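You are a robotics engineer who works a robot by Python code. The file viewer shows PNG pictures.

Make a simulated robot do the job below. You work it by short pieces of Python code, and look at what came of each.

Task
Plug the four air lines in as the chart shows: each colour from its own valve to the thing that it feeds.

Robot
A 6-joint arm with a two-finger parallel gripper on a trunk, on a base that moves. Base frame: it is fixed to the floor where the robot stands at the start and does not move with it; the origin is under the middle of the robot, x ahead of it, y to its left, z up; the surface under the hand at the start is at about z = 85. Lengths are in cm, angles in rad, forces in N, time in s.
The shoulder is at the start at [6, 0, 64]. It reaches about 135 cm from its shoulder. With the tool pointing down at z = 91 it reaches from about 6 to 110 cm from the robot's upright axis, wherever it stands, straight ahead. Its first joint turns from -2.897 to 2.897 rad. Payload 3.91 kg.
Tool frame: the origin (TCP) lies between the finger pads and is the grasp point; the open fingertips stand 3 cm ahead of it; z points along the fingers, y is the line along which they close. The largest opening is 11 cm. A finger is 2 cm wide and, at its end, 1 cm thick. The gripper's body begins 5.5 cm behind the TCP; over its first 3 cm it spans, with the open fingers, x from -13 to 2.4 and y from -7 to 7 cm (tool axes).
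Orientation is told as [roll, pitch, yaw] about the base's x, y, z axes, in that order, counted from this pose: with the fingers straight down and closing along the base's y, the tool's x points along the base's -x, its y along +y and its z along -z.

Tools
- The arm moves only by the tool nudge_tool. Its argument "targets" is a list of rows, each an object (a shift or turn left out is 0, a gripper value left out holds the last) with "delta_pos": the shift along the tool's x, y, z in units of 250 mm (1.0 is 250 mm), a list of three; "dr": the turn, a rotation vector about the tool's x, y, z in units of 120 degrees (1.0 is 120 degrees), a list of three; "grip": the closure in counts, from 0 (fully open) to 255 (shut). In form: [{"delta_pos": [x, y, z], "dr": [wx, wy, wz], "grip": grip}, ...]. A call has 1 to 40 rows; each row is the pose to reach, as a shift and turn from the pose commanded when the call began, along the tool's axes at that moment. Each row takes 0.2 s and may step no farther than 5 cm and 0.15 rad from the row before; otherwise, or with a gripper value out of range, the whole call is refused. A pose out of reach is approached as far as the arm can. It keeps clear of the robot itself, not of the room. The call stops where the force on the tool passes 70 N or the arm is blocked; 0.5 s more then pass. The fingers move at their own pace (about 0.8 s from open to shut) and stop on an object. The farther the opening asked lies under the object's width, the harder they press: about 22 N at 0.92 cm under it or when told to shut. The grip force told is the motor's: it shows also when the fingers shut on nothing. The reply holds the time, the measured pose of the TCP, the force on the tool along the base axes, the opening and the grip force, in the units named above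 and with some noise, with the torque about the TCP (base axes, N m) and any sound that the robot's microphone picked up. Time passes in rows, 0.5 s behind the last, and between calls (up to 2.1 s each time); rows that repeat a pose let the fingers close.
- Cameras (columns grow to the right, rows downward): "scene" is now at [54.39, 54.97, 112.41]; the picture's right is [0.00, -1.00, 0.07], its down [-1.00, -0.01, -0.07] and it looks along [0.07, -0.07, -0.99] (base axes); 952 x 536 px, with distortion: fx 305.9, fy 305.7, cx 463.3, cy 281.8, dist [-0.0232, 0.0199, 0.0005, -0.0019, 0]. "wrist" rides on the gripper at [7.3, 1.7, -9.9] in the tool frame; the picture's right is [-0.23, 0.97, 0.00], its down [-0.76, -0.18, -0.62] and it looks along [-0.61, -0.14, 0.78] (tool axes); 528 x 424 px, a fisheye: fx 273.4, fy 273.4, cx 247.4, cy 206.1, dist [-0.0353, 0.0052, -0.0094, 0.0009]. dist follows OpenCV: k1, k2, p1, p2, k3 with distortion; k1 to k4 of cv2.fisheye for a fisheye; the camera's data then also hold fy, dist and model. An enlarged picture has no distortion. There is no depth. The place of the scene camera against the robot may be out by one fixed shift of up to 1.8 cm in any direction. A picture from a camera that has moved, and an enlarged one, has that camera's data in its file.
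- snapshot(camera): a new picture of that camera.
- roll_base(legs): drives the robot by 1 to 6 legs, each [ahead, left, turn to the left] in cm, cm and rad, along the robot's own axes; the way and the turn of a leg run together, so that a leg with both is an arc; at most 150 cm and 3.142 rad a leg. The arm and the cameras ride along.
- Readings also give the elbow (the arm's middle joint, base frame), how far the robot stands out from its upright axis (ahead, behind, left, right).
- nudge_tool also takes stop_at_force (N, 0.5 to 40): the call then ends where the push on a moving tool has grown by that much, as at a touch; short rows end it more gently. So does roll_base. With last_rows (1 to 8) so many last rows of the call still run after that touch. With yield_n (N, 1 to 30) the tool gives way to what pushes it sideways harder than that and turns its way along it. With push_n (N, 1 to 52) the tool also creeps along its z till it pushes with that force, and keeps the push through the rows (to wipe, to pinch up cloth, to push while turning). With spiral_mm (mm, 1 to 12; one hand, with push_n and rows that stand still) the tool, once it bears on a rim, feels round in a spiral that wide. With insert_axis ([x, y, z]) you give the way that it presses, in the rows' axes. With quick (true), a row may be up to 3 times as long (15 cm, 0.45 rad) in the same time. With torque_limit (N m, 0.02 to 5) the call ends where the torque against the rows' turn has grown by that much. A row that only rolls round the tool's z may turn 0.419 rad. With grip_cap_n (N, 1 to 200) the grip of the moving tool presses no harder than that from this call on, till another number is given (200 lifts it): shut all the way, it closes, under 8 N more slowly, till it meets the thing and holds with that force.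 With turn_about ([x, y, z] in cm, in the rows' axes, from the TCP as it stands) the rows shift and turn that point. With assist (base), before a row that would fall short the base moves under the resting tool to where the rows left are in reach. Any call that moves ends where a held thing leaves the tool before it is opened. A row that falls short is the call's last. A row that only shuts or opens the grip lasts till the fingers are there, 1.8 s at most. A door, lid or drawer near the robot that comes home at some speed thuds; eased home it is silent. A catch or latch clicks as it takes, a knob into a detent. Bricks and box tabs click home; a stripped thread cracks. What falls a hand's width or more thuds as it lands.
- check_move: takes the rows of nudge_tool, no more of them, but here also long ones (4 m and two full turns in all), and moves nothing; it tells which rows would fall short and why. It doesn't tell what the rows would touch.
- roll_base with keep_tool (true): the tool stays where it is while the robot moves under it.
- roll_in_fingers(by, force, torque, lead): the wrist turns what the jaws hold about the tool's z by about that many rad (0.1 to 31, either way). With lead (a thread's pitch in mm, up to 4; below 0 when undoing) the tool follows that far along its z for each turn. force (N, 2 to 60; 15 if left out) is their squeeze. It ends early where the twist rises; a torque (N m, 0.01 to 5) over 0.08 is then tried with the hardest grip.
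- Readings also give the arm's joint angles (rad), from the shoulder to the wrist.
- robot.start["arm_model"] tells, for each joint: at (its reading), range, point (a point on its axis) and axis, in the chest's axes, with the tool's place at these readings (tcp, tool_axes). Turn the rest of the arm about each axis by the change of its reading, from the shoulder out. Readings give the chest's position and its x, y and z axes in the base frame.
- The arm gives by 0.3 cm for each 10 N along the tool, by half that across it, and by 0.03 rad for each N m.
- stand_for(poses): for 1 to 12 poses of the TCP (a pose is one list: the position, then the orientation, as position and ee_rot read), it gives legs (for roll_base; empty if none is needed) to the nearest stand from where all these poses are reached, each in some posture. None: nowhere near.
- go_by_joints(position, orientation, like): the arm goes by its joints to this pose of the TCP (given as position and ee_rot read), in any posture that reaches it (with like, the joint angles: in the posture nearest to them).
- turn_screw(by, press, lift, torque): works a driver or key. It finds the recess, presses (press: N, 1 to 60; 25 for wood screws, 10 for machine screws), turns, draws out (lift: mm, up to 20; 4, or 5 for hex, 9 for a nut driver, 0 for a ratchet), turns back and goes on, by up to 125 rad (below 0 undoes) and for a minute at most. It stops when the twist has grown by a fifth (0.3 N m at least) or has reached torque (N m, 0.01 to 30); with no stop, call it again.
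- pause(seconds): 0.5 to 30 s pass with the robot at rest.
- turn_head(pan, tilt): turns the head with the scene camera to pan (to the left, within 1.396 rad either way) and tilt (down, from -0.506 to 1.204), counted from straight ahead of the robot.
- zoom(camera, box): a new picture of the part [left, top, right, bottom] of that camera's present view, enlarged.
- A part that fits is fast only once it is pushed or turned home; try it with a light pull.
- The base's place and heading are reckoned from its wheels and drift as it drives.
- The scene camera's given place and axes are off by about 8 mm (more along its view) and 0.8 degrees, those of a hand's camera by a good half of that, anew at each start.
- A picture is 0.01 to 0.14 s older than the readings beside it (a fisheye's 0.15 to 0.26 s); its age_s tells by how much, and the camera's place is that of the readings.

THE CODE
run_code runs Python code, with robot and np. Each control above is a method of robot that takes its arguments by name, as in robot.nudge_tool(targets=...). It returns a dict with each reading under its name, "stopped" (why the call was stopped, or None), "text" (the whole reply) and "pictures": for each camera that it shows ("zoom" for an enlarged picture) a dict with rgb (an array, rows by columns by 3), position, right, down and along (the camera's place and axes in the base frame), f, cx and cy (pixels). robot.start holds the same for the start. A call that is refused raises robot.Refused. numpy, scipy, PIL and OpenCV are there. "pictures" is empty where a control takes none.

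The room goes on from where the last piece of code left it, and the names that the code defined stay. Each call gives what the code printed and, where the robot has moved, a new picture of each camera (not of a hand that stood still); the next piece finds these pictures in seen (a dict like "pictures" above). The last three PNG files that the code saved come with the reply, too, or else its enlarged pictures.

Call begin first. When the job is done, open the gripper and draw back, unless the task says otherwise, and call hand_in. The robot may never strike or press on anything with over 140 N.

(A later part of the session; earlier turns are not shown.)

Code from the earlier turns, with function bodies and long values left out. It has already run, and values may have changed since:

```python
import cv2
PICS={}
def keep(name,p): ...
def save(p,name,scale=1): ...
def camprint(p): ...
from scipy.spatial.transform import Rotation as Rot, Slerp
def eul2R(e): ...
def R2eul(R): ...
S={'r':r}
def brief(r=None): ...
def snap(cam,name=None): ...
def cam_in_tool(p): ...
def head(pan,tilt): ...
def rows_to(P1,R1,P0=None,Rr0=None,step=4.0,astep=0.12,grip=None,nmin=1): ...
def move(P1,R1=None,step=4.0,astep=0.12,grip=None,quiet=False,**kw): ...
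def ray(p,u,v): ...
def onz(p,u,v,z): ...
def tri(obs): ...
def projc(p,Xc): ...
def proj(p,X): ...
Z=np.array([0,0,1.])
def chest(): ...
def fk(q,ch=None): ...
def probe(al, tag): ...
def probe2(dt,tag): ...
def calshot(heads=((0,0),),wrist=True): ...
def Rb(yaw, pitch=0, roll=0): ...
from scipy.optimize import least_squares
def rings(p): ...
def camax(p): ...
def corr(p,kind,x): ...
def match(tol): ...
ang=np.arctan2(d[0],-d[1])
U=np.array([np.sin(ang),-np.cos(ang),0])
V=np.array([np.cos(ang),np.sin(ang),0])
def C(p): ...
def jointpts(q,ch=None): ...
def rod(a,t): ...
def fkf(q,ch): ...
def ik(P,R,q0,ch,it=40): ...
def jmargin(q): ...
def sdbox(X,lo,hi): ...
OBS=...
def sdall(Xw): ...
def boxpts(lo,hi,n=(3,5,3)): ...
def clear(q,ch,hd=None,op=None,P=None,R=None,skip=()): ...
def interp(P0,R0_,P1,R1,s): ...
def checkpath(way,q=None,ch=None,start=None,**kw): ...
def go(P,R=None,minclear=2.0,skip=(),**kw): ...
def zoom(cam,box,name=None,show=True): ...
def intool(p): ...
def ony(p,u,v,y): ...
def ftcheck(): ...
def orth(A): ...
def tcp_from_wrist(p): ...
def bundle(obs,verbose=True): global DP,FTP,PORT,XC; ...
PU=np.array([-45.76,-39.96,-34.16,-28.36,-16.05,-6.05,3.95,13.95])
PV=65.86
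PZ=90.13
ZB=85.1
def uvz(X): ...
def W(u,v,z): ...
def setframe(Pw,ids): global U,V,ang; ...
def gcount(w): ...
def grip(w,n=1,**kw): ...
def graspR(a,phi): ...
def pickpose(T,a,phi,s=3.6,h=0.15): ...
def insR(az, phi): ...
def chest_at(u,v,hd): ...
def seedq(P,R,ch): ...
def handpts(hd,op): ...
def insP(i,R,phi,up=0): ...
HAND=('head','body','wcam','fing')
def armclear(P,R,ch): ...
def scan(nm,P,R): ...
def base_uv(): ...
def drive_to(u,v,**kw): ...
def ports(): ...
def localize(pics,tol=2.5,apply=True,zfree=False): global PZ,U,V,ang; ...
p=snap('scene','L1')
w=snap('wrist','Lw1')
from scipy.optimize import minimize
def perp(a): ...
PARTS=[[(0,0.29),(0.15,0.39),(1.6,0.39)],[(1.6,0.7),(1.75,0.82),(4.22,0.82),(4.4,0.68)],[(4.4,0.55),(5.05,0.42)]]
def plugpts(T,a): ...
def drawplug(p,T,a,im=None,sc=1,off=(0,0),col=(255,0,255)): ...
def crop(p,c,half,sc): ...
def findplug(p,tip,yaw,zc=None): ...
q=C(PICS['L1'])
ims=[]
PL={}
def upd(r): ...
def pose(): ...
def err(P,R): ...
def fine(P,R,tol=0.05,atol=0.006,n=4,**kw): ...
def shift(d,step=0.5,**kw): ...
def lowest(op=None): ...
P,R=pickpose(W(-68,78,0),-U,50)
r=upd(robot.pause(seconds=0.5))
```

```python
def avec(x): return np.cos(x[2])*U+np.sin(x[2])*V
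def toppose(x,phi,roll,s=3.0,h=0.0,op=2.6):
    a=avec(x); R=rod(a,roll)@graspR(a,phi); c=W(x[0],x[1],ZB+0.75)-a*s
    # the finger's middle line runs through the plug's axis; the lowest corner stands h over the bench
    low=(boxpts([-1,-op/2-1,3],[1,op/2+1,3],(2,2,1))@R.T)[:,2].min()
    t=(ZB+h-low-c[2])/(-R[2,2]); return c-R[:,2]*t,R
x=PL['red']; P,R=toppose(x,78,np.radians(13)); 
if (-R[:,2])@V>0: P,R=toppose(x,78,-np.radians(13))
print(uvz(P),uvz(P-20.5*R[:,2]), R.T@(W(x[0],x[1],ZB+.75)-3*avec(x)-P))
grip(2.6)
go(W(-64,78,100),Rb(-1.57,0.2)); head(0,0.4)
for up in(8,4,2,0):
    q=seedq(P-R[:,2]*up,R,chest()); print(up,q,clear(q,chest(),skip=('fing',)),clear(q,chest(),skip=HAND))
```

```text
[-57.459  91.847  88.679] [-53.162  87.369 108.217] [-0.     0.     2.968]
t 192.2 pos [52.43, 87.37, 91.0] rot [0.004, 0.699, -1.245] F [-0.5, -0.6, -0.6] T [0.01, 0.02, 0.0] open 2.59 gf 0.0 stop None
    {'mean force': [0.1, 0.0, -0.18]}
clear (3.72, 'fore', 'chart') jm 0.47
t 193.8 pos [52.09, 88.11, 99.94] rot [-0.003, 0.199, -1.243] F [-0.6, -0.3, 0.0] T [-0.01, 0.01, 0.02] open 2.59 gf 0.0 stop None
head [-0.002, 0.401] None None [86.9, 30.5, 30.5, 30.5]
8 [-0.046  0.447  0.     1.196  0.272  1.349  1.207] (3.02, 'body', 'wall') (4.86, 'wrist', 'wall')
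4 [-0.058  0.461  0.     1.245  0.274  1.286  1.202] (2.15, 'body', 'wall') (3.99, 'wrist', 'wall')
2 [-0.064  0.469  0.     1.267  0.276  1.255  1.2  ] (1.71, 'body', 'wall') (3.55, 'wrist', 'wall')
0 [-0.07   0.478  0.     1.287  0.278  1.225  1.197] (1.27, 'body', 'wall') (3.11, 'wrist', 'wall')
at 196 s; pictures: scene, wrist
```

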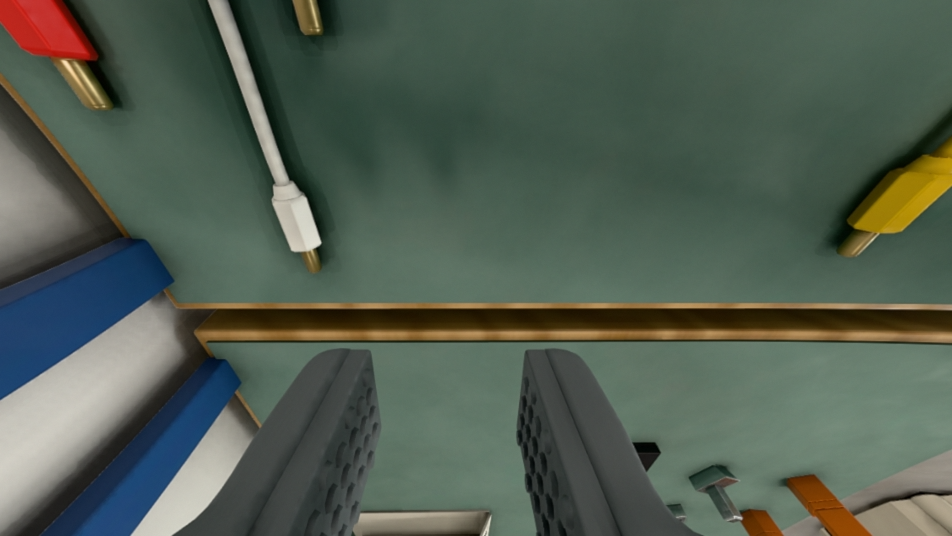

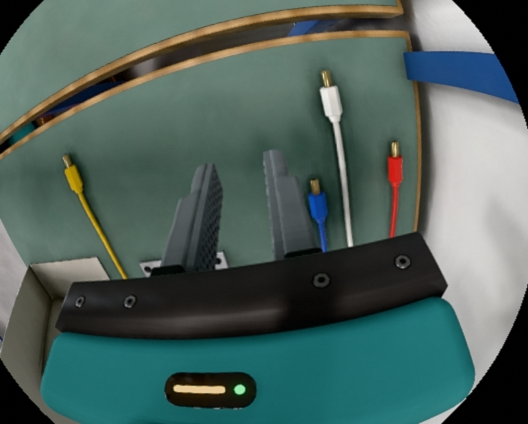

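```python
x=PL['red']; P,R=toppose(x,78,np.radians(10.5),op=2.4,h=-0.02)
if (-R[:,2])@V>0: P,R=toppose(x,78,-np.radians(10.5),op=2.4,h=-0.02)
grip(2.4)
go(P-R[:,2]*7,R); go(P-R[:,2]*3,R,minclear=1.0,stop_at_force=5,step=1); fine(P-R[:,2]*3,R)
s=snap('scene'); w=snap('wrist')
xs,im1=findplug(s,x[:2],x[2]); xw,im2=findplug(w,x[:2],x[2]); print(x,xs,xw)
save(np.concatenate([im1,im2],1),'a')
```

```text
t 196.5 pos [52.08, 88.15, 99.92] rot [-0.004, 0.199, -1.24] F [1.2, 0.4, 0.1] T [0.03, 0.01, 0.02] open 2.4 gf 0.0 stop None
    {'mean force': [-0.16, 0.15, -0.22]}
clear (2.1, 'body', 'wall') jm 0.5
t 198.1 pos [66.96, 84.65, 95.26] rot [0.185, 0.207, -1.189] F [-0.3, -0.5, -0.6] T [0.01, -0.01, 0.0] open 2.4 gf 0.1 stop None
clear (1.39, 'body', 'wall') jm 0.69
t 200.2 pos [67.32, 85.81, 91.73] rot [0.194, 0.205, -1.19] F [0.1, -0.4, -0.1] T [-0.01, -0.02, -0.03] open 2.4 gf 0.1 stop None
fine 3 [-0.034  0.112 -0.004] 0.0076
[-61.081  92.473   3.149] [-60.56   92.49    3.144] [-61.123  92.613   3.139]
at 204 s; pictures: scene, wrist, a.png
```

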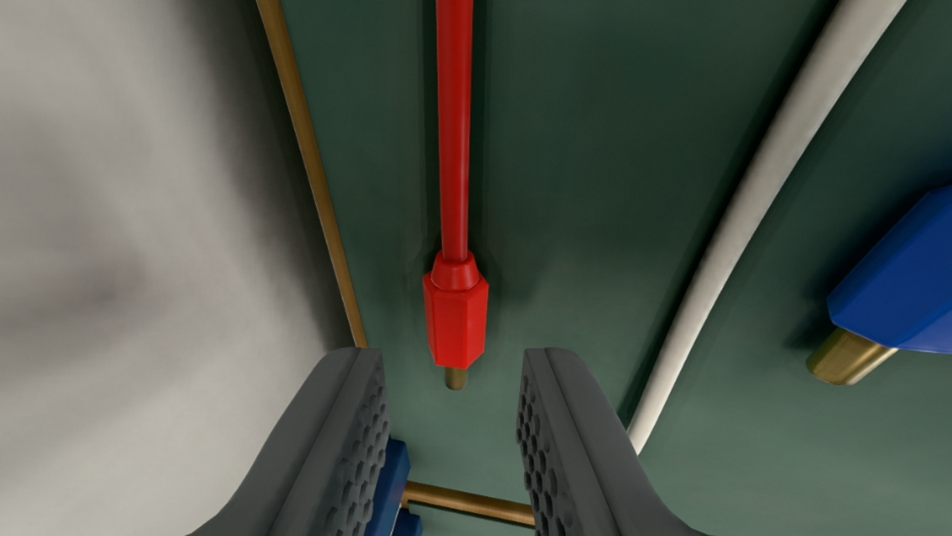

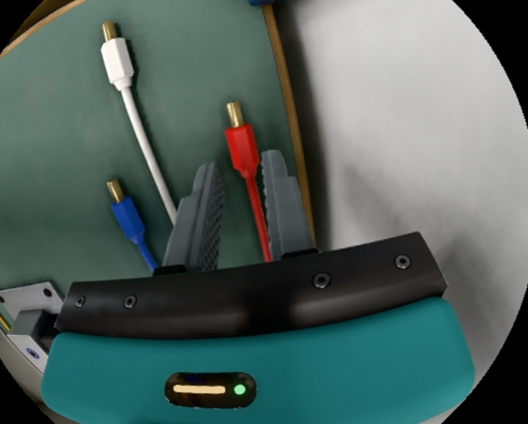

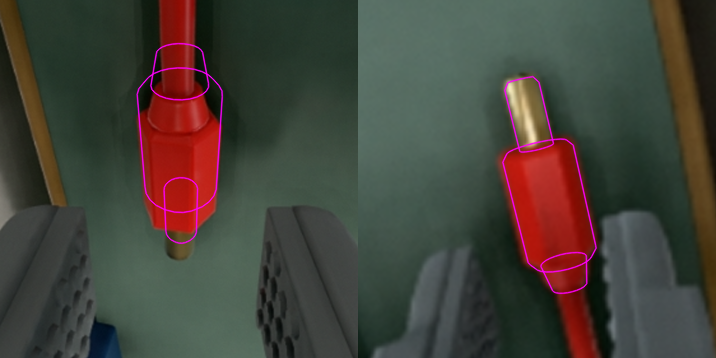

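```python
P=P+0.05*V
r=move(P,R,step=0.4,stop_at_force=4); print(lowest()-ZB,uvz(pose()[0])-uvz(P))
if not r['stopped']:
    r=grip(0,n=3)
    print(lowest()-ZB)
```

```text
t 205.8 pos [67.7, 86.55, 88.58] rot [0.187, 0.212, -1.194] F [0.3, 0.5, -0.3] T [-0.01, 0.0, 0.0] open 2.4 gf 0.1 stop None
0.0380271199714457 [ 0.012 -0.089  0.061]
t 206.8 pos [67.63, 86.6, 88.6] rot [0.187, 0.212, -1.194] F [-0.5, 0.7, 3.0] T [-0.02, -0.07, 0.01] open 1.5 gf 21.5 stop None
    {'mean force': [0.21, 0.19, 2.01]}
0.24020374707396286
at 207 s; pictures: scene, wrist
```

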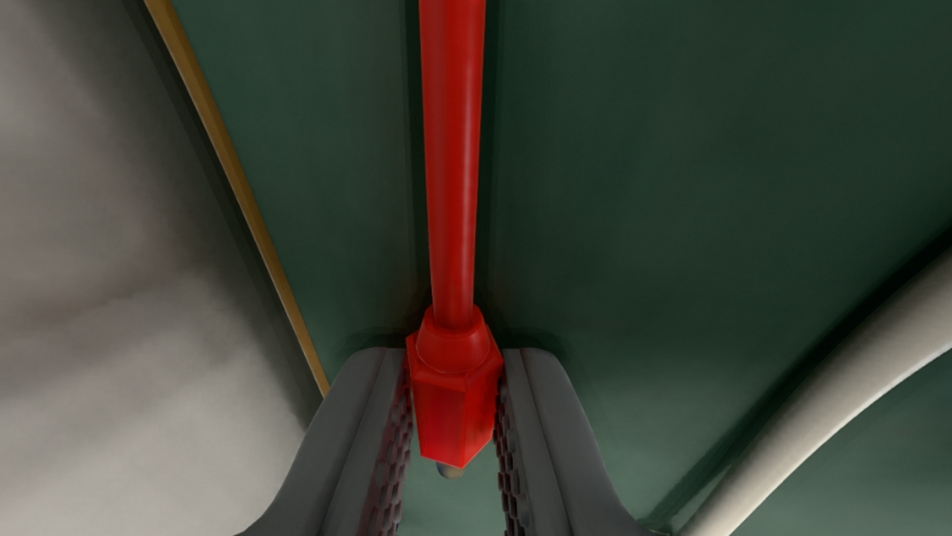

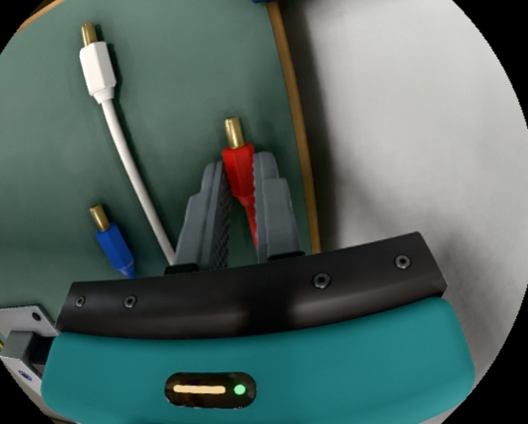

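```python
P0,Ra=pose()
r=move(P0-Ra[:,2]*2.5,Ra,step=0.7)
if r['opening']>1.2:
    xt=np.array([-63.5,78.5,np.pi+0.12]); P,R=toppose(xt,78,0,op=1.5,h=0.2)
    go(P+[0,0,2.5],R,minclear=1.0,step=1.5,skip=('fing',))
```

```text
t 208.1 pos [67.32, 85.81, 90.84] rot [0.187, 0.212, -1.194] F [0.4, 0.0, -1.1] T [0.04, -0.02, 0.0] open 1.47 gf 21.5 stop None
clear (3.54, 'body', 'wall') jm 0.58
t 210.4 pos [54.58, 84.6, 90.98] rot [0.005, 0.208, -1.122] F [0.4, 0.3, -0.4] T [-0.02, 0.01, 0.01] open 1.47 gf 22.1 stop None
at 210 s; pictures: scene, wrist
```

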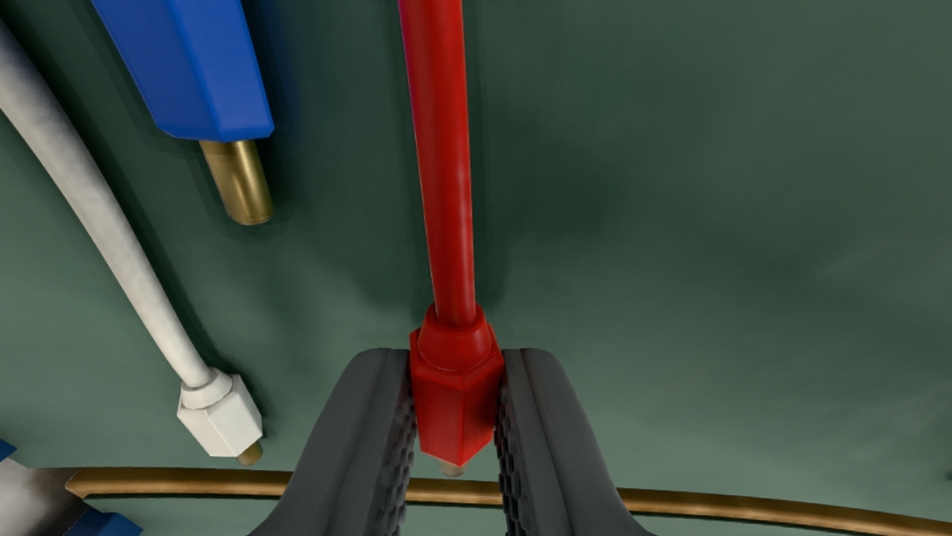

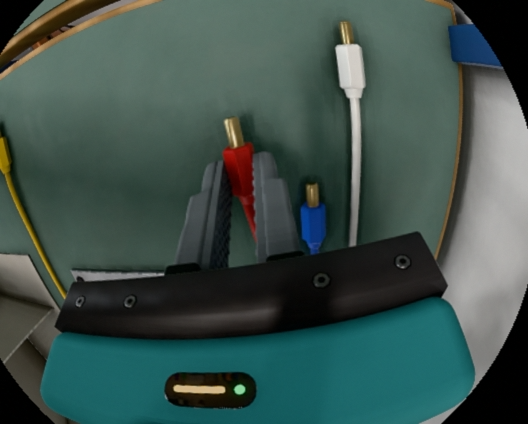

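```python
r=move(P+[0,0,-0.1],R,step=0.3,stop_at_force=2.5); print(lowest()-ZB)
grip(2.8,n=2)
P1,R1=pose(); move(P1+[0,0,5],R1,step=1.5)
go(W(-62,76,108),Rb(-1.57,0),skip=('fing',)); head(0,0)
p=snap('scene','r1')
```

```text
t 212.9 pos [54.29, 84.63, 88.82] rot [0.005, 0.208, -1.122] F [1.0, 0.7, 2.0] T [0.04, -0.01, -0.02] open 1.47 gf 22.1 stop stopped in row 9: the force on the tool changed by as much as was asked; the commanded pose now lies on the row's line, as far along as the tool got
    {'stopped in row 9': "the force on the tool changed by as much as was asked; the commanded pose now lies on the row's line, as far along as the tool got"}
0.6265542913583744
t 213.7 pos [54.3, 84.6, 88.78] rot [0.004, 0.208, -1.122] F [-0.3, 0.1, 0.1] T [0.04, 0.01, -0.01] open 2.86 gf 0.0 stop None
    {'mean force': [-0.11, 0.2, 0.43]}
t 215.1 pos [54.4, 84.67, 93.9] rot [0.004, 0.208, -1.122] F [0.0, -0.5, -0.7] T [-0.01, 0.03, -0.01] open 2.86 gf 0.1 stop None
clear (8.22, 'fore', 'chart') jm 0.38
t 216.5 pos [50.93, 85.55, 107.67] rot [0.002, -0.005, -1.238] F [-0.2, -0.7, 0.1] T [-0.03, -0.02, 0.0] open 2.86 gf 0.1 stop None
head [0.0, 0.0] None None [85.3, 30.5, 30.5, 30.5]
at 218 s; pictures: scene, wrist
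```

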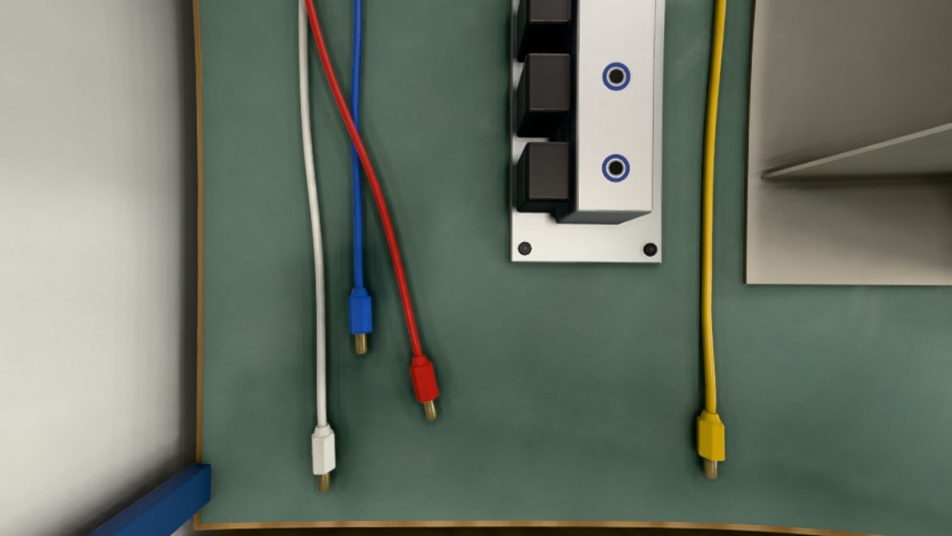

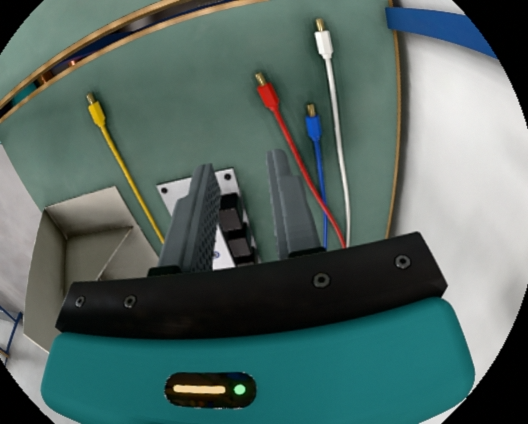

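```python
def findpx(p,tip,back,zc=None):
    q=C(p); z=ZB+.75 if zc is None else zc; t=uvz(onz(q,*tip,z)); b=uvz(onz(q,*back,z)); return findplug(p,t,np.arctan2(t[1]-b[1],t[0]-b[0])%(2*np.pi),zc)
localize([PICS['r1']],apply=False)
x,im=findpx(PICS['r1'],(432,419),(420,360)); PL['red']=x; print(x); save(im,'a')
q=C(PICS['r1'])
print('solenoid',tri([(q,527,143),(C(PICS['L1']),713,323)]) if 0 else '', uvz(onz(q,527,143,89.1)),uvz(onz(q,651,210,PZ)),uvz(onz(q,578,210,PZ)))
def chest_at(u,v,hd=None):
    hd=base_uv()[2] if hd is None else hd
    A=Rot.from_euler('z',ang+hd).as_matrix(); return W(u,v,63.95)+A@[6.05,0.03,0],A
us=[-92,-96,-100,-104,-108,-112,-116]; print(us)
def scan(nm,P,R,vs=(1,-2)):
    for bv in vs: print('%-18s v%3d'%(nm,bv),np.array([armclear(P,R,chest_at(bu,bv)) for bu in us]).round(1))
for phi in(50,55):
    scan('red %d'%phi,*pickpose(W(x[0],x[1],0),avec(x),phi))
    for az in(-0.3,-0.5):
        R=insR(az,phi); scan('V4 %d %.1f'%(phi,az),insP(3,R,phi,1),R)
        P=insP(3,R,phi,0); ch=chest_at(-108,0); qq=seedq(P,R,ch)
        for hd in((1.39,.4),(-1.39,.4)): print('    hand',hd,clear(qq,ch,hd=hd,op=3,skip=('fing',)),qq)
```

```text
loc n 2 ids [0, 1] shift [-0.015 -0.024  0.     0.   ] rms px 0.0014733735237690937
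[-63.541  77.775   3.37 ]
solenoid  [-43.786  71.26   89.1  ] [-48.399  63.543  90.13 ] [-48.452  68.224  90.13 ]
[-92, -96, -100, -104, -108, -112, -116]
red 50             v  1 [ 4.4  3.4  1.9  0.4 -9.  -9.  -9. ]
red 50             v -2 [ 3.8  4.2  2.4  0.7 -9.  -9.  -9. ]
V4 50 -0.3         v  1 [0.3 1.  1.8 2.5 3.2 3.9 3.2]
V4 50 -0.3         v -2 [-0.3  0.5  1.2  2.   2.8  3.6  3.4]
    hand (1.39, 0.4) (2.86, 'wcam', 'valves') [ 0.408  0.548  0.     1.209 -0.883  1.112  1.423]
    hand (-1.39, 0.4) (2.86, 'wcam', 'valves') [ 0.408  0.548  0.     1.209 -0.883  1.112  1.423]
V4 50 -0.5         v  1 [0.8 1.6 2.4 3.2 3.6 2.1 0. ]
V4 50 -0.5         v -2 [ 0.2  1.   1.8  2.7  3.6  2.1 -0.2]
    hand (1.39, 0.4) (2.94, 'wcam', 'valves') [ 0.395  0.614  0.     1.099 -0.887  1.302  1.53 ]
    hand (-1.39, 0.4) (2.94, 'wcam', 'valves') [ 0.395  0.614  0.     1.099 -0.887  1.302  1.53 ]
red 55             v  1 [ 5.2  4.   2.7  1.3 -0.1 -9.  -9. ]
red 55             v -2 [ 4.6  4.8  3.   1.7 -0.1 -9.  -9. ]
V4 55 -0.3         v  1 [0.8 1.7 2.5 3.3 4.1 4.8 3.4]
V4 55 -0.3         v -2 [0.3 1.2 2.  2.9 3.7 4.5 3.7]
    hand (1.39, 0.4) (1.41, 'wcam', 'valves') [ 0.396  0.541  0.     1.249 -0.995  1.093  1.505]
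    hand (-1.39, 0.4) (1.41, 'wcam', 'valves') [ 0.396  0.541  0.     1.249 -0.995  1.093  1.505]
V4 55 -0.5         v  1 [1.4 2.3 3.2 4.1 3.5 2.  0.2]
V4 55 -0.5         v -2 [0.8 1.7 2.6 3.6 4.1 2.2 0.2]
    hand (1.39, 0.4) (1.57, 'wcam', 'valves') [ 0.383  0.611  0.     1.134 -0.985  1.292  1.588]
    hand (-1.39, 0.4) (1.57, 'wcam', 'valves') [ 0.383  0.611  0.     1.134 -0.985  1.292  1.588]
at 218 s; pictures: a.png
```

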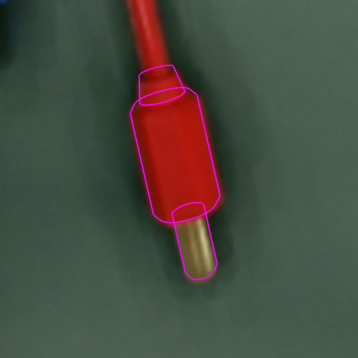

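```python
drive_to(-100.7,-0.3)
go(W(-60,72,106),Rb(-1.57,0),skip=('fing',))
p=snap('scene','r2'); localize([p]); print(base_uv())
x,im=findplug(p,PL['red'][:2],PL['red'][2]); print(PL['red'],x); PL['red']=x; save(im,'a')
phi=54
P,R=pickpose(W(x[0],x[1],0),avec(x),phi,h=0); q=seedq(P,R,chest()); print(q,clear(q,chest(),skip=HAND),[clear(q,chest(),hd=hd,skip=('fing',)) for hd in((1.39,.4),(-1.39,.4),(0,.4))])
Ri=insR(-0.5,phi); Pi=insP(3,Ri,phi); q=seedq(Pi,Ri,chest()); print(q,clear(q,chest(),skip=HAND),[clear(q,chest(),hd=hd,skip=('fing',)) for hd in((1.39,.4),(-1.39,.4),(0,.4))])
```

```text
leg [-6.9 21.7  0. ] clear (9.61, 'wcam', 'nbchart')
t 219.5 pos [44.11, 107.78, 107.62] rot [0.002, -0.005, -1.24] F [0.2, -0.3, -1.3] T [0.08, 0.01, -0.02] open 2.86 gf 0.1 stop None
base [-101.299   -0.239   -0.335]
clear (11.18, 'upper', 'bench') jm 0.38
t 222.3 pos [47.97, 82.65, 106.09] rot [0.002, -0.003, -1.24] F [-0.1, -0.7, 0.2] T [-0.01, -0.01, 0.01] open 2.86 gf 0.0 stop None
loc n 2 ids [0, 1] shift [-0.137  0.132 -0.001  0.   ] rms px 0.005588797516873013
frame [-0.928  2.469  0.   ] 18.864863717636105
(np.float64(-101.02217102398033), np.float64(-0.2302814264642988), np.float64(-0.3332539848127679))
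[-63.541  77.775   3.37 ] [-63.542  77.805   3.366]
[0.26  0.598 0.    1.158 0.427 1.846 0.77 ] (2.25, 'upper', 'nb') [(2.25, 'upper', 'nb'), (1.7, 'head', 'valves'), (1.08, 'head', 'bench')]
[ 0.328  0.521  0.     1.269 -0.975  1.309  1.659] (3.08, 'fore', 'chart') [(1.84, 'wcam', 'valves'), (1.84, 'wcam', 'valves'), (1.84, 'wcam', 'valves')]
at 222 s; pictures: scene, wrist, a.png
```

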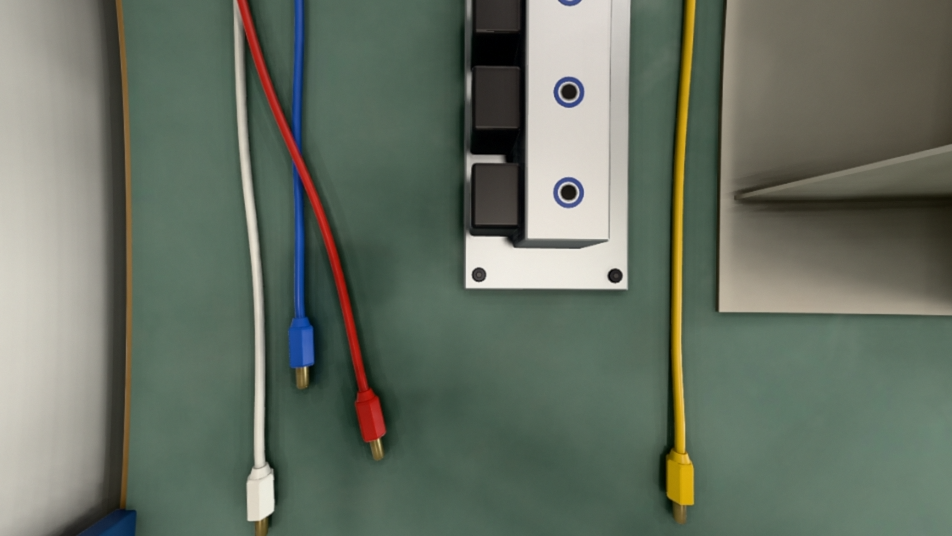

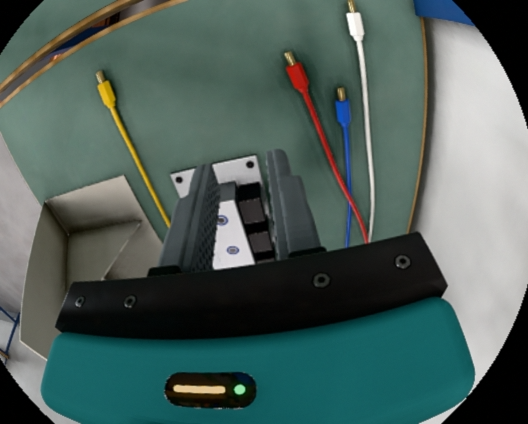

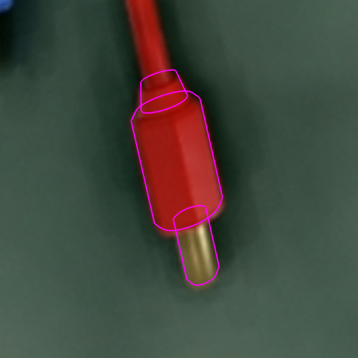

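```python
def overlay(cam,T,a,half=60,sc=4,p=None,extra=()):
    p=p or snap(cam); q=C(p); c=proj(q,T-1.5*a)[0]; im,off=crop(q,c,(half,half),sc); im=drawplug(q,T,a,im,sc,off)
    for X in extra:
        for px in (proj(q,X)-off+0.5)*sc-0.5: cv2.circle(im,(int(px[0]),int(px[1])),2,(0,255,255),-1)
    return im
def approach(x,phi,s=3.65,op=2.7,dyaw=0,minclear=1.5):
    a=avec(x); c=W(x[0],x[1],0)-a*3.0; a2=avec([0,0,x[2]+dyaw])
    P,R=pickpose(c+a2*3.0,a2,phi,s=s,h=-0.02); grip(op)
    go(P+[0,0,7],R,minclear=minclear,skip=('fing',)); go(P+[0,0,2.2],R,step=1.5,minclear=minclear,skip=('fing',)); fine(P+[0,0,2.2],R,tol=0.07,n=3)
    w=snap('wrist'); xw,im=findplug(w,x[:2],x[2]); print('scene',x,'wrist',xw); save(im,'a')
    print('at bottom',checkpath([(P,R)],skip=('fing',)))
    return P,R
head(1.39,0.4)
P,R=approach(PL['red'],phi)
```

```text
head [1.388, 0.398] None None [94.5, 30.5, 30.5, 30.5]
t 224.9 pos [47.96, 82.66, 106.05] rot [0.002, -0.003, -1.24] F [-0.6, 0.2, 0.3] T [-0.01, -0.01, 0.0] open 2.78 gf 0.0 stop None
    {'mean force': [-0.18, 0.22, 0.4]}
clear (2.45, 'upper', 'nb') jm 0.05
t 226.8 pos [54.47, 83.7, 95.23] rot [0.003, 0.631, -1.017] F [-0.6, -0.2, 0.3] T [-0.04, -0.03, 0.01] open 2.78 gf 0.1 stop None
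clear (2.35, 'upper', 'nb') jm 0.09
t 228.0 pos [54.57, 83.64, 90.26] rot [-0.004, 0.627, -1.022] F [-0.1, 0.1, -0.1] T [-0.01, 0.01, 0.03] open 2.78 gf 0.1 stop None
fine 2 [-0.047  0.054 -0.185] 0.0067
scene [-63.542  77.805   3.366] wrist [-63.348  78.043   3.347]
at bottom (True, np.float64(0.16), (2.22, 'upper', 'nb'), array([0.259, 0.596, 0.   , 1.157, 0.428, 1.846, 0.772]))
at 230 s; pictures: scene, wrist, a.png
```

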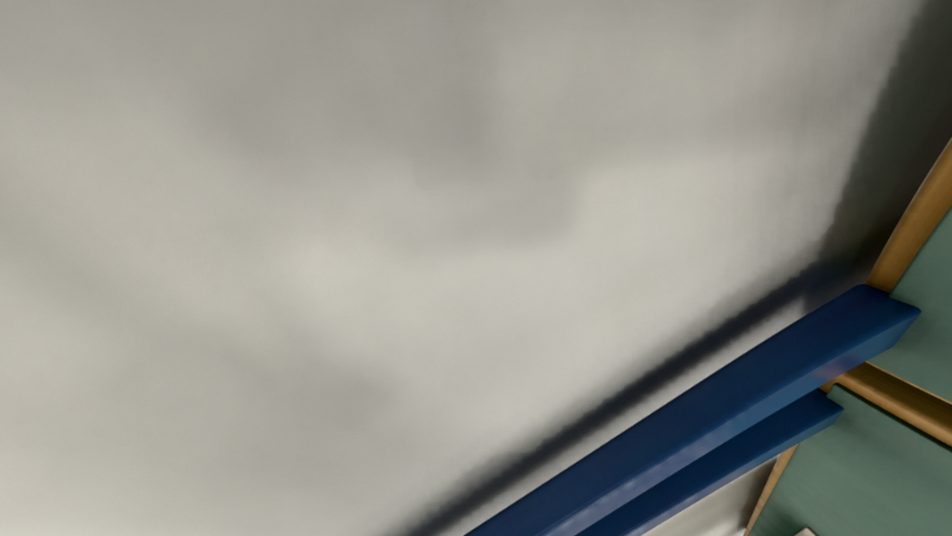

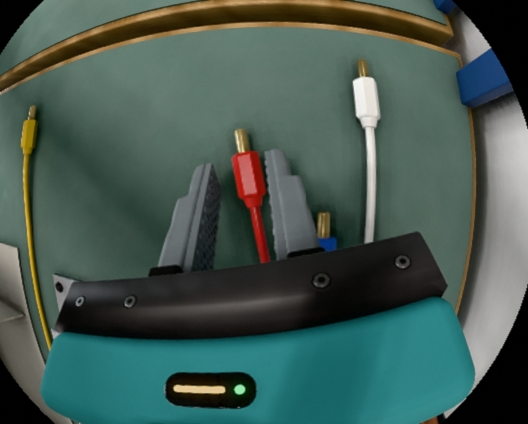

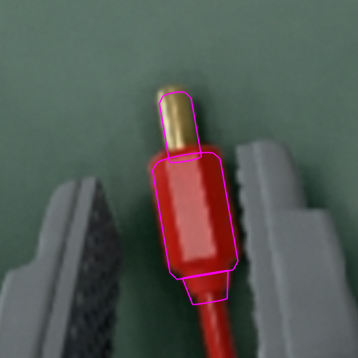

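```python
def grab(P,R,x):
    r=move(P,R,step=0.3,stop_at_force=3); print('low',lowest()-ZB,uvz(pose()[0])-uvz(P))
    if r['stopped']:
        if lowest()-ZB>0.3: raise Exception('early touch')
        shift(np.array([0,0,0.08]))
    r=grip(0,n=3); P1,R1=pose(); print('low',lowest()-ZB)
    T=R1.T@(W(x[0],x[1],ZB+0.8)-P1); a=R1.T@avec(x); a[1]=0; a/=np.linalg.norm(a); T[1]=0
    H['T'],H['a']=T,a; print('in hand',T,a,np.degrees(np.arctan2(a[0],a[2])))
    return r
H={}
def held():
    P,R=pose(); return P+R@H['T'],R@H['a']
r=grab(P,R,PL['red']); im1=overlay('wrist',*held(),half=45,sc=5)
shift(np.array([0,0,4.0]),step=1); im2=overlay('wrist',*held(),half=45,sc=5)
head(0.25,0.4); im3=overlay('scene',*held(),half=112.5,sc=2)
save(np.concatenate([im1,im2,im3],1),'a')
```

```text
t 232.1 pos [54.48, 83.71, 88.2] rot [-0.004, 0.622, -1.022] F [-0.6, -0.1, -0.6] T [0.01, -0.02, -0.04] open 2.78 gf 0.1 stop None
low -0.014651595602671819 [ 0.155 -0.332  0.032]
t 233.2 pos [54.46, 83.72, 88.24] rot [-0.005, 0.626, -1.021] F [-1.8, -0.1, 1.4] T [0.04, 0.09, 0.04] open 1.61 gf 21.7 stop None
    {'mean force': [-0.09, -0.04, 0.88]}
low 0.19872817128745623
in hand [2.296 0.    4.642] [0.811 0.    0.585] 54.177985192161614
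t 234.6 pos [54.57, 83.66, 92.09] rot [-0.004, 0.626, -1.021] F [0.5, 0.2, -0.1] T [0.02, -0.02, -0.02] open 1.61 gf 21.8 stop None
head [0.25, 0.398] None None [100.7, 30.4, 30.5, 30.9]
at 236 s; pictures: scene, wrist, a.png
```

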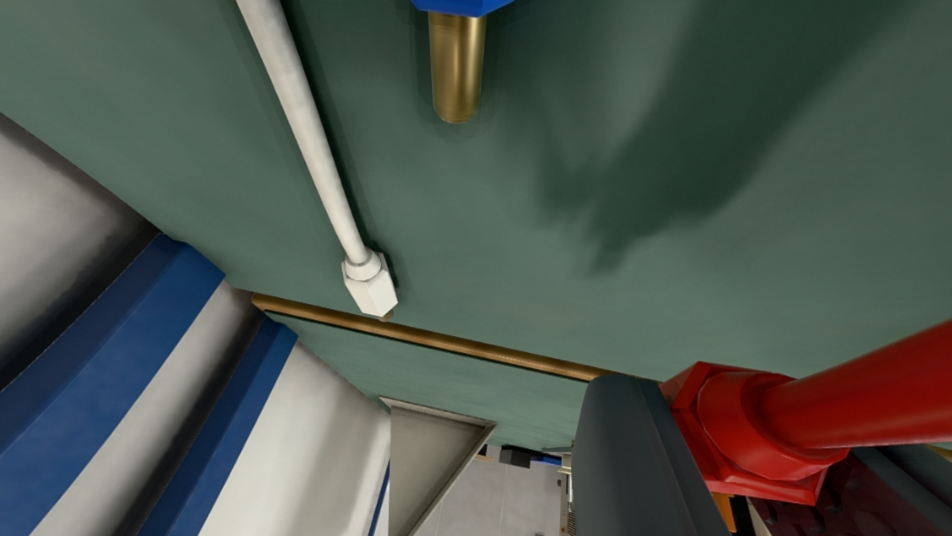

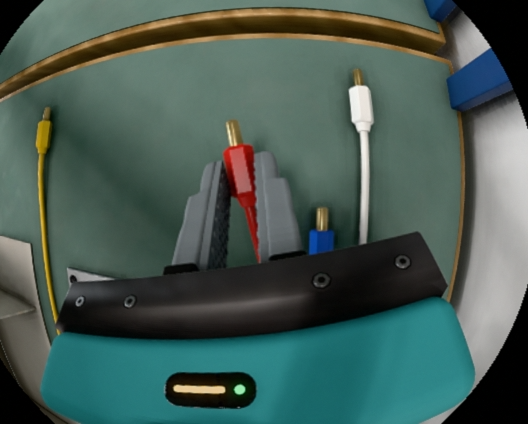

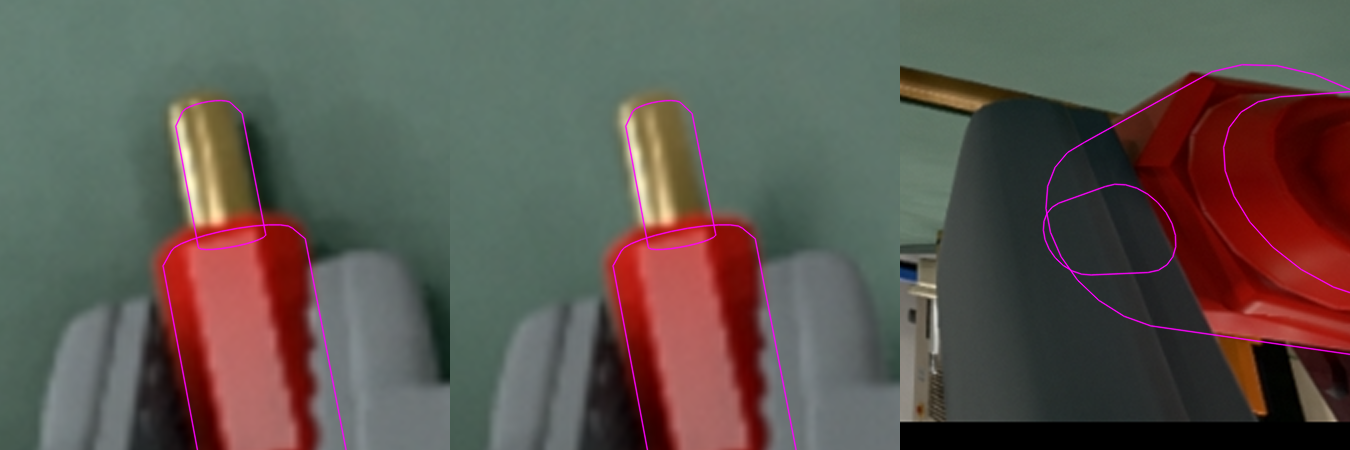

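```python
def holdpose(Tw,az):
    f=np.degrees(np.arctan2(H['a'][0],H['a'][2])); R=insR(az,f); return Tw-R@H['T'],R
def port(i): return W(PU[i],PV,PZ)
head(-1.39,0.4)
P0,Ra=pose()
Pi,Ri=holdpose(port(3)+[0,0,5],-0.5)
Pm,Rm=interp(P0,Ra,Pi,Ri,0.5); Pm=W(-50,73,101)
way=[(W(-59,76,98),interp(P0,Ra,Pi,Ri,0.15)[1]),(Pm,interp(P0,Ra,Pi,Ri,0.7)[1]),(Pi+[0,0,2]-8*U+3*V,Ri),(Pi,Ri)]
print(uvz(Pi),checkpath(way))
for k in range(1,5): print(checkpath(way[:k]))
```

```text
head [-1.389, 0.398] None None [100.7, 30.4, 30.5, 32.6]
[-30.484  67.02   99.709] (True, np.float64(0.13), (3.9, 'fore', 'chart'), array([ 0.321,  0.507,  0.   ,  1.174, -0.957,  1.377,  1.573]))
(True, np.float64(0.13), (4.36, 'upper', 'nb'), array([0.239, 0.493, 0.   , 1.103, 0.258, 1.853, 0.914]))
(True, np.float64(0.13), (4.36, 'upper', 'nb'), array([ 0.171,  0.413,  0.   ,  1.189, -0.5  ,  1.554,  1.343]))
(True, np.float64(0.13), (4.36, 'upper', 'nb'), array([ 0.225,  0.464,  0.   ,  1.205, -0.954,  1.461,  1.619]))
(True, np.float64(0.13), (3.9, 'fore', 'chart'), array([ 0.321,  0.507,  0.   ,  1.174, -0.957,  1.377,  1.573]))
at 239 s; pictures: scene, wrist
```

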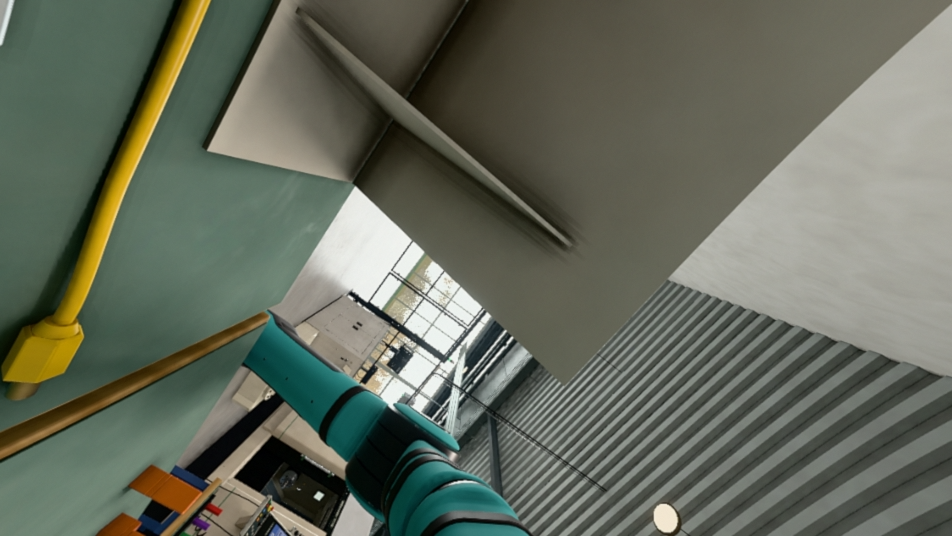

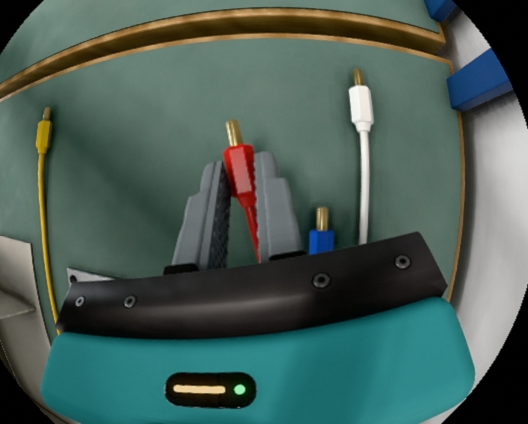

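```python
ims=[]
for k,(Pw,Rw) in enumerate(way[:3]):
    r=go(Pw,Rw,step=2,astep=0.08)
    ims.append(overlay('wrist',*held(),half=45,sc=4))
    if r['stopped'] or r['opening']<1.2: break
save(np.concatenate(ims,1),'a')
```

```text
clear (4.36, 'upper', 'nb') jm 0.13
t 240.1 pos [52.02, 82.91, 97.99] rot [-0.081, 0.399, -1.146] F [0.4, -1.4, -0.4] T [-0.01, -0.02, 0.05] open 1.61 gf 22.4 stop None
clear (6.28, 'upper', 'nb') jm 0.19
t 243.0 pos [51.86, 73.3, 100.99] rot [-0.142, -0.481, -1.476] F [0.3, -0.4, 0.5] T [0.0, 0.02, -0.01] open 1.61 gf 21.9 stop None
clear (6.78, 'upper', 'nb') jm 0.48
t 245.0 pos [53.16, 61.7, 101.93] rot [-0.004, -0.945, -1.734] F [-1.1, -0.4, -0.6] T [0.01, -0.03, -0.01] open 1.61 gf 21.7 stop None
at 245 s; pictures: scene, wrist, a.png
```

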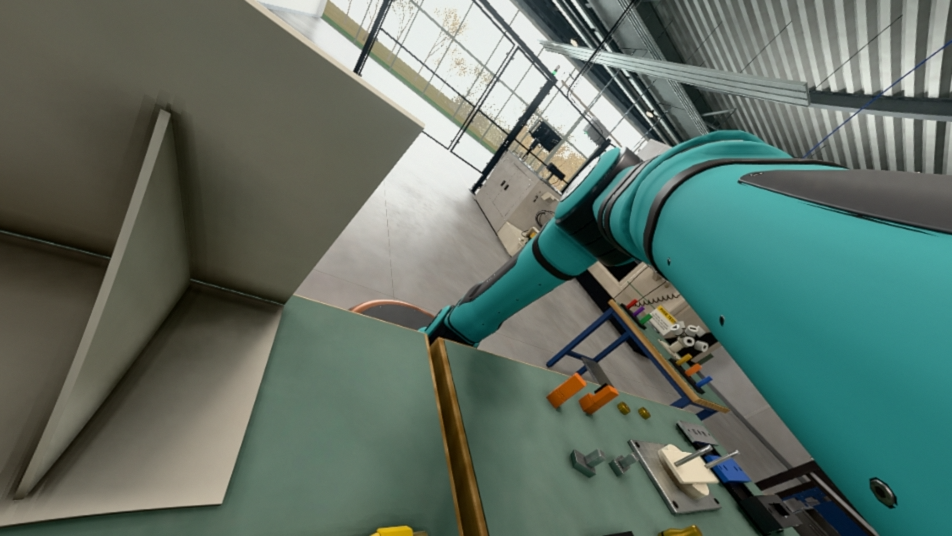

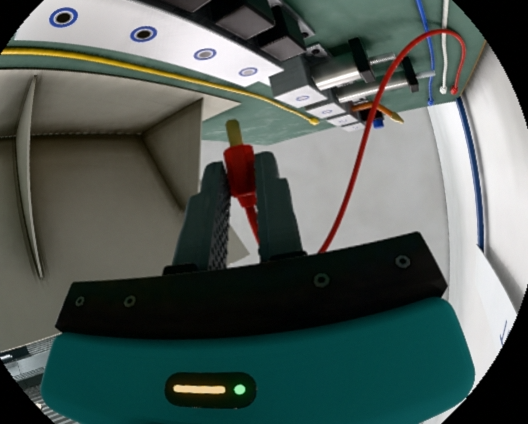

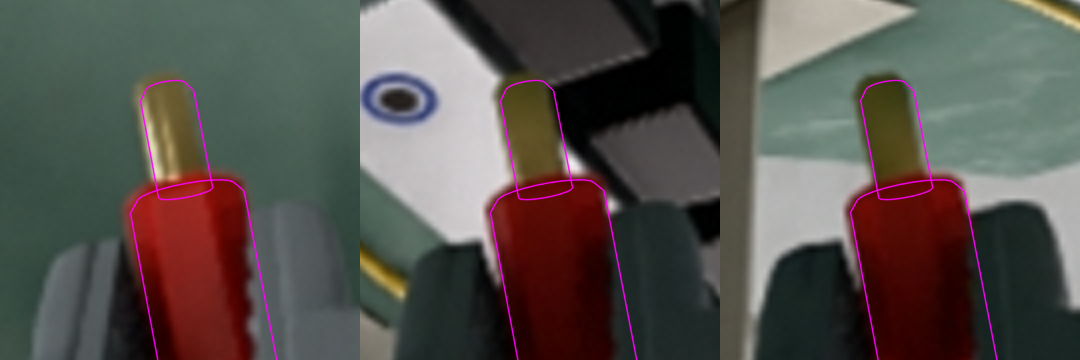

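```python
def circle(c,r_,n=16): t=np.linspace(0,2*np.pi,n,endpoint=False); return c+r_*(np.cos(t)[:,None]*U+np.sin(t)[:,None]*V)
def aimview(i,sc=7):
    T,a=held(); print('tip-port',(uvz(T)-uvz(port(i))).round(3),'axis',np.array([a@U,a@V,a[2]]).round(3))
    return overlay('wrist',T+1.2*a,a,half=50,sc=sc) if 0 else overlay2(T,a,i,sc)
def overlay2(T,a,i,sc,half=48):
    q=C(snap('wrist')); c=proj(q,T)[0]; im,off=crop(q,c,(half,half),sc); im=drawplug(q,T,a,im,sc,off)
    for px in (proj(q,np.r_[circle(port(i),0.95),[port(i)]])-off+0.5)*sc-0.5: cv2.circle(im,(int(round(px[0])),int(round(px[1]))),2,(0,255,255),-1)
    return im
H['T']=H['T']+0.06*H['a']
go(Pi,Ri,step=1.5)
Pa,Ra=holdpose(port(3)+[0,0,0.7],-0.5); go(Pa,Ra,step=1,minclear=1.5,skip=('fing',)); fine(Pa,Ra)
save(aimview(3),'a'); localize([snap('wrist')],apply=False)
```

```text
clear (3.89, 'fore', 'chart') jm 0.57
t 247.0 pos [52.55, 52.9, 99.75] rot [0.01, -0.951, -1.757] F [0.3, -0.1, -0.5] T [0.0, 0.02, 0.01] open 1.61 gf 22.0 stop None
clear (3.4, 'fore', 'chart') jm 0.67
t 248.5 pos [52.64, 53.1, 95.63] rot [0.006, -0.939, -1.74] F [-0.1, 0.2, -0.6] T [0.02, 0.02, 0.02] open 1.61 gf 21.9 stop None
fine 3 [ 0.01   0.065 -0.039] 0.0038
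tip-port [0.018 0.08  0.661] axis [ 0.001  0.002 -1.   ]
too few rings 1
at 250 s; pictures: scene, wrist, a.png
```

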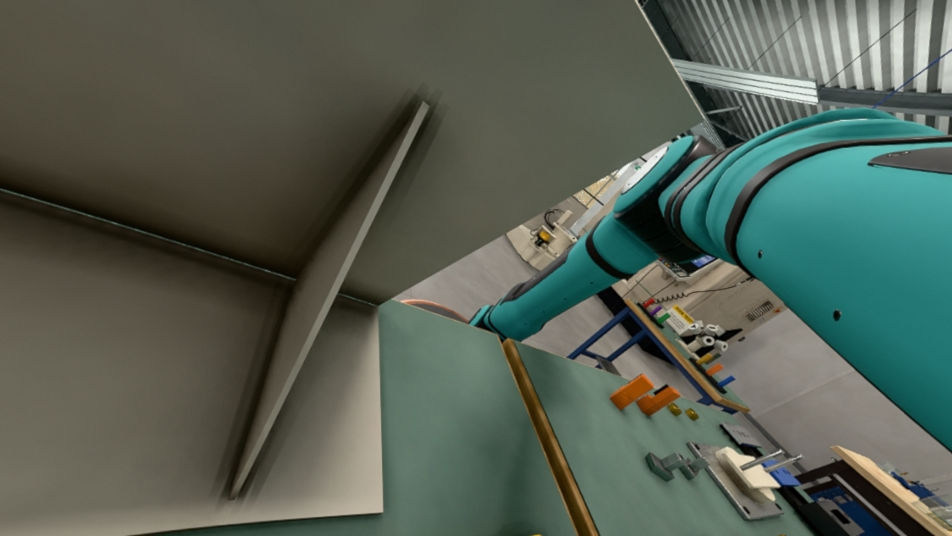

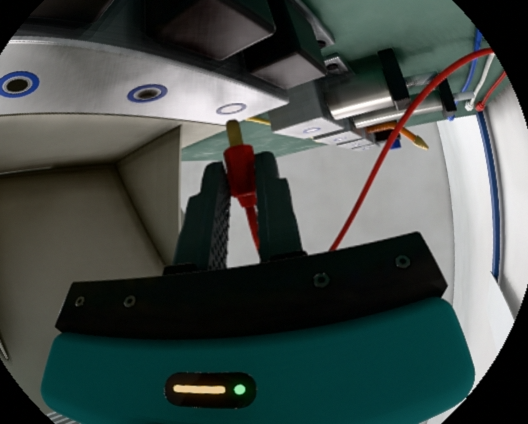

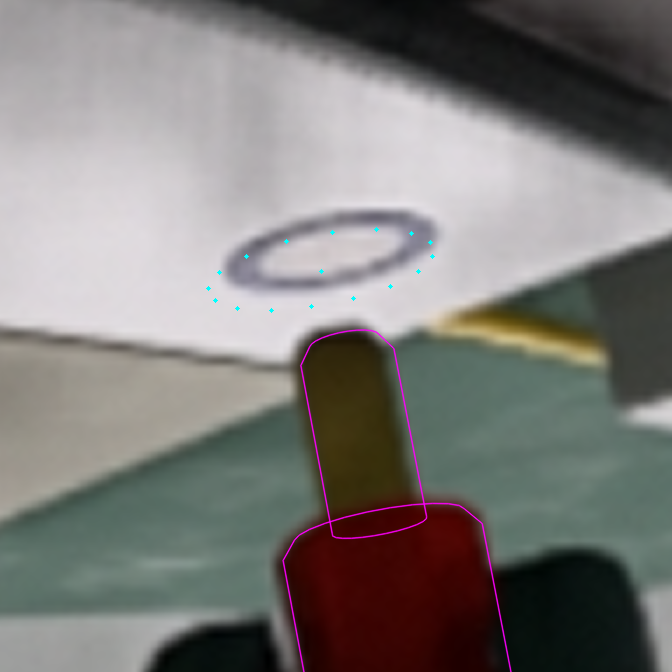

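```python
def depth(i): T,a=held(); return uvz(T)-uvz(port(i))
r=shift(np.array([0,0,-1.6]),step=0.08,stop_at_force=3.5); print(depth(3))
r=upd(robot.pause(seconds=0.5)); brief(); save(aimview(3),'a')
```

```text
t 253.5 pos [52.52, 53.14, 94.77] rot [0.004, -0.947, -1.742] F [-0.1, 0.5, 0.3] T [0.01, 0.03, -0.04] open 1.61 gf 21.9 stop stopped in row 13: the force on the tool changed by as much as was asked; the commanded pose now lies on the row's line, as far along as the tool got
    {'stopped in row 13': "the force on the tool changed by as much as was asked; the commanded pose now lies on the row's line, as far along as the tool got"}
[-0.014 -0.061  0.002]
t 254.0 pos [52.51, 53.14, 94.77] rot [0.004, -0.947, -1.742] F [0.8, 0.4, -0.4] T [0.01, 0.02, -0.03] open 1.61 gf 22.3 stop None
    {'mean force': [0.32, 0.33, 0.09]}
tip-port [-0.017 -0.068  0.008] axis [ 0.003  0.001 -1.   ]
at 254 s; pictures: scene, wrist, a.png
```

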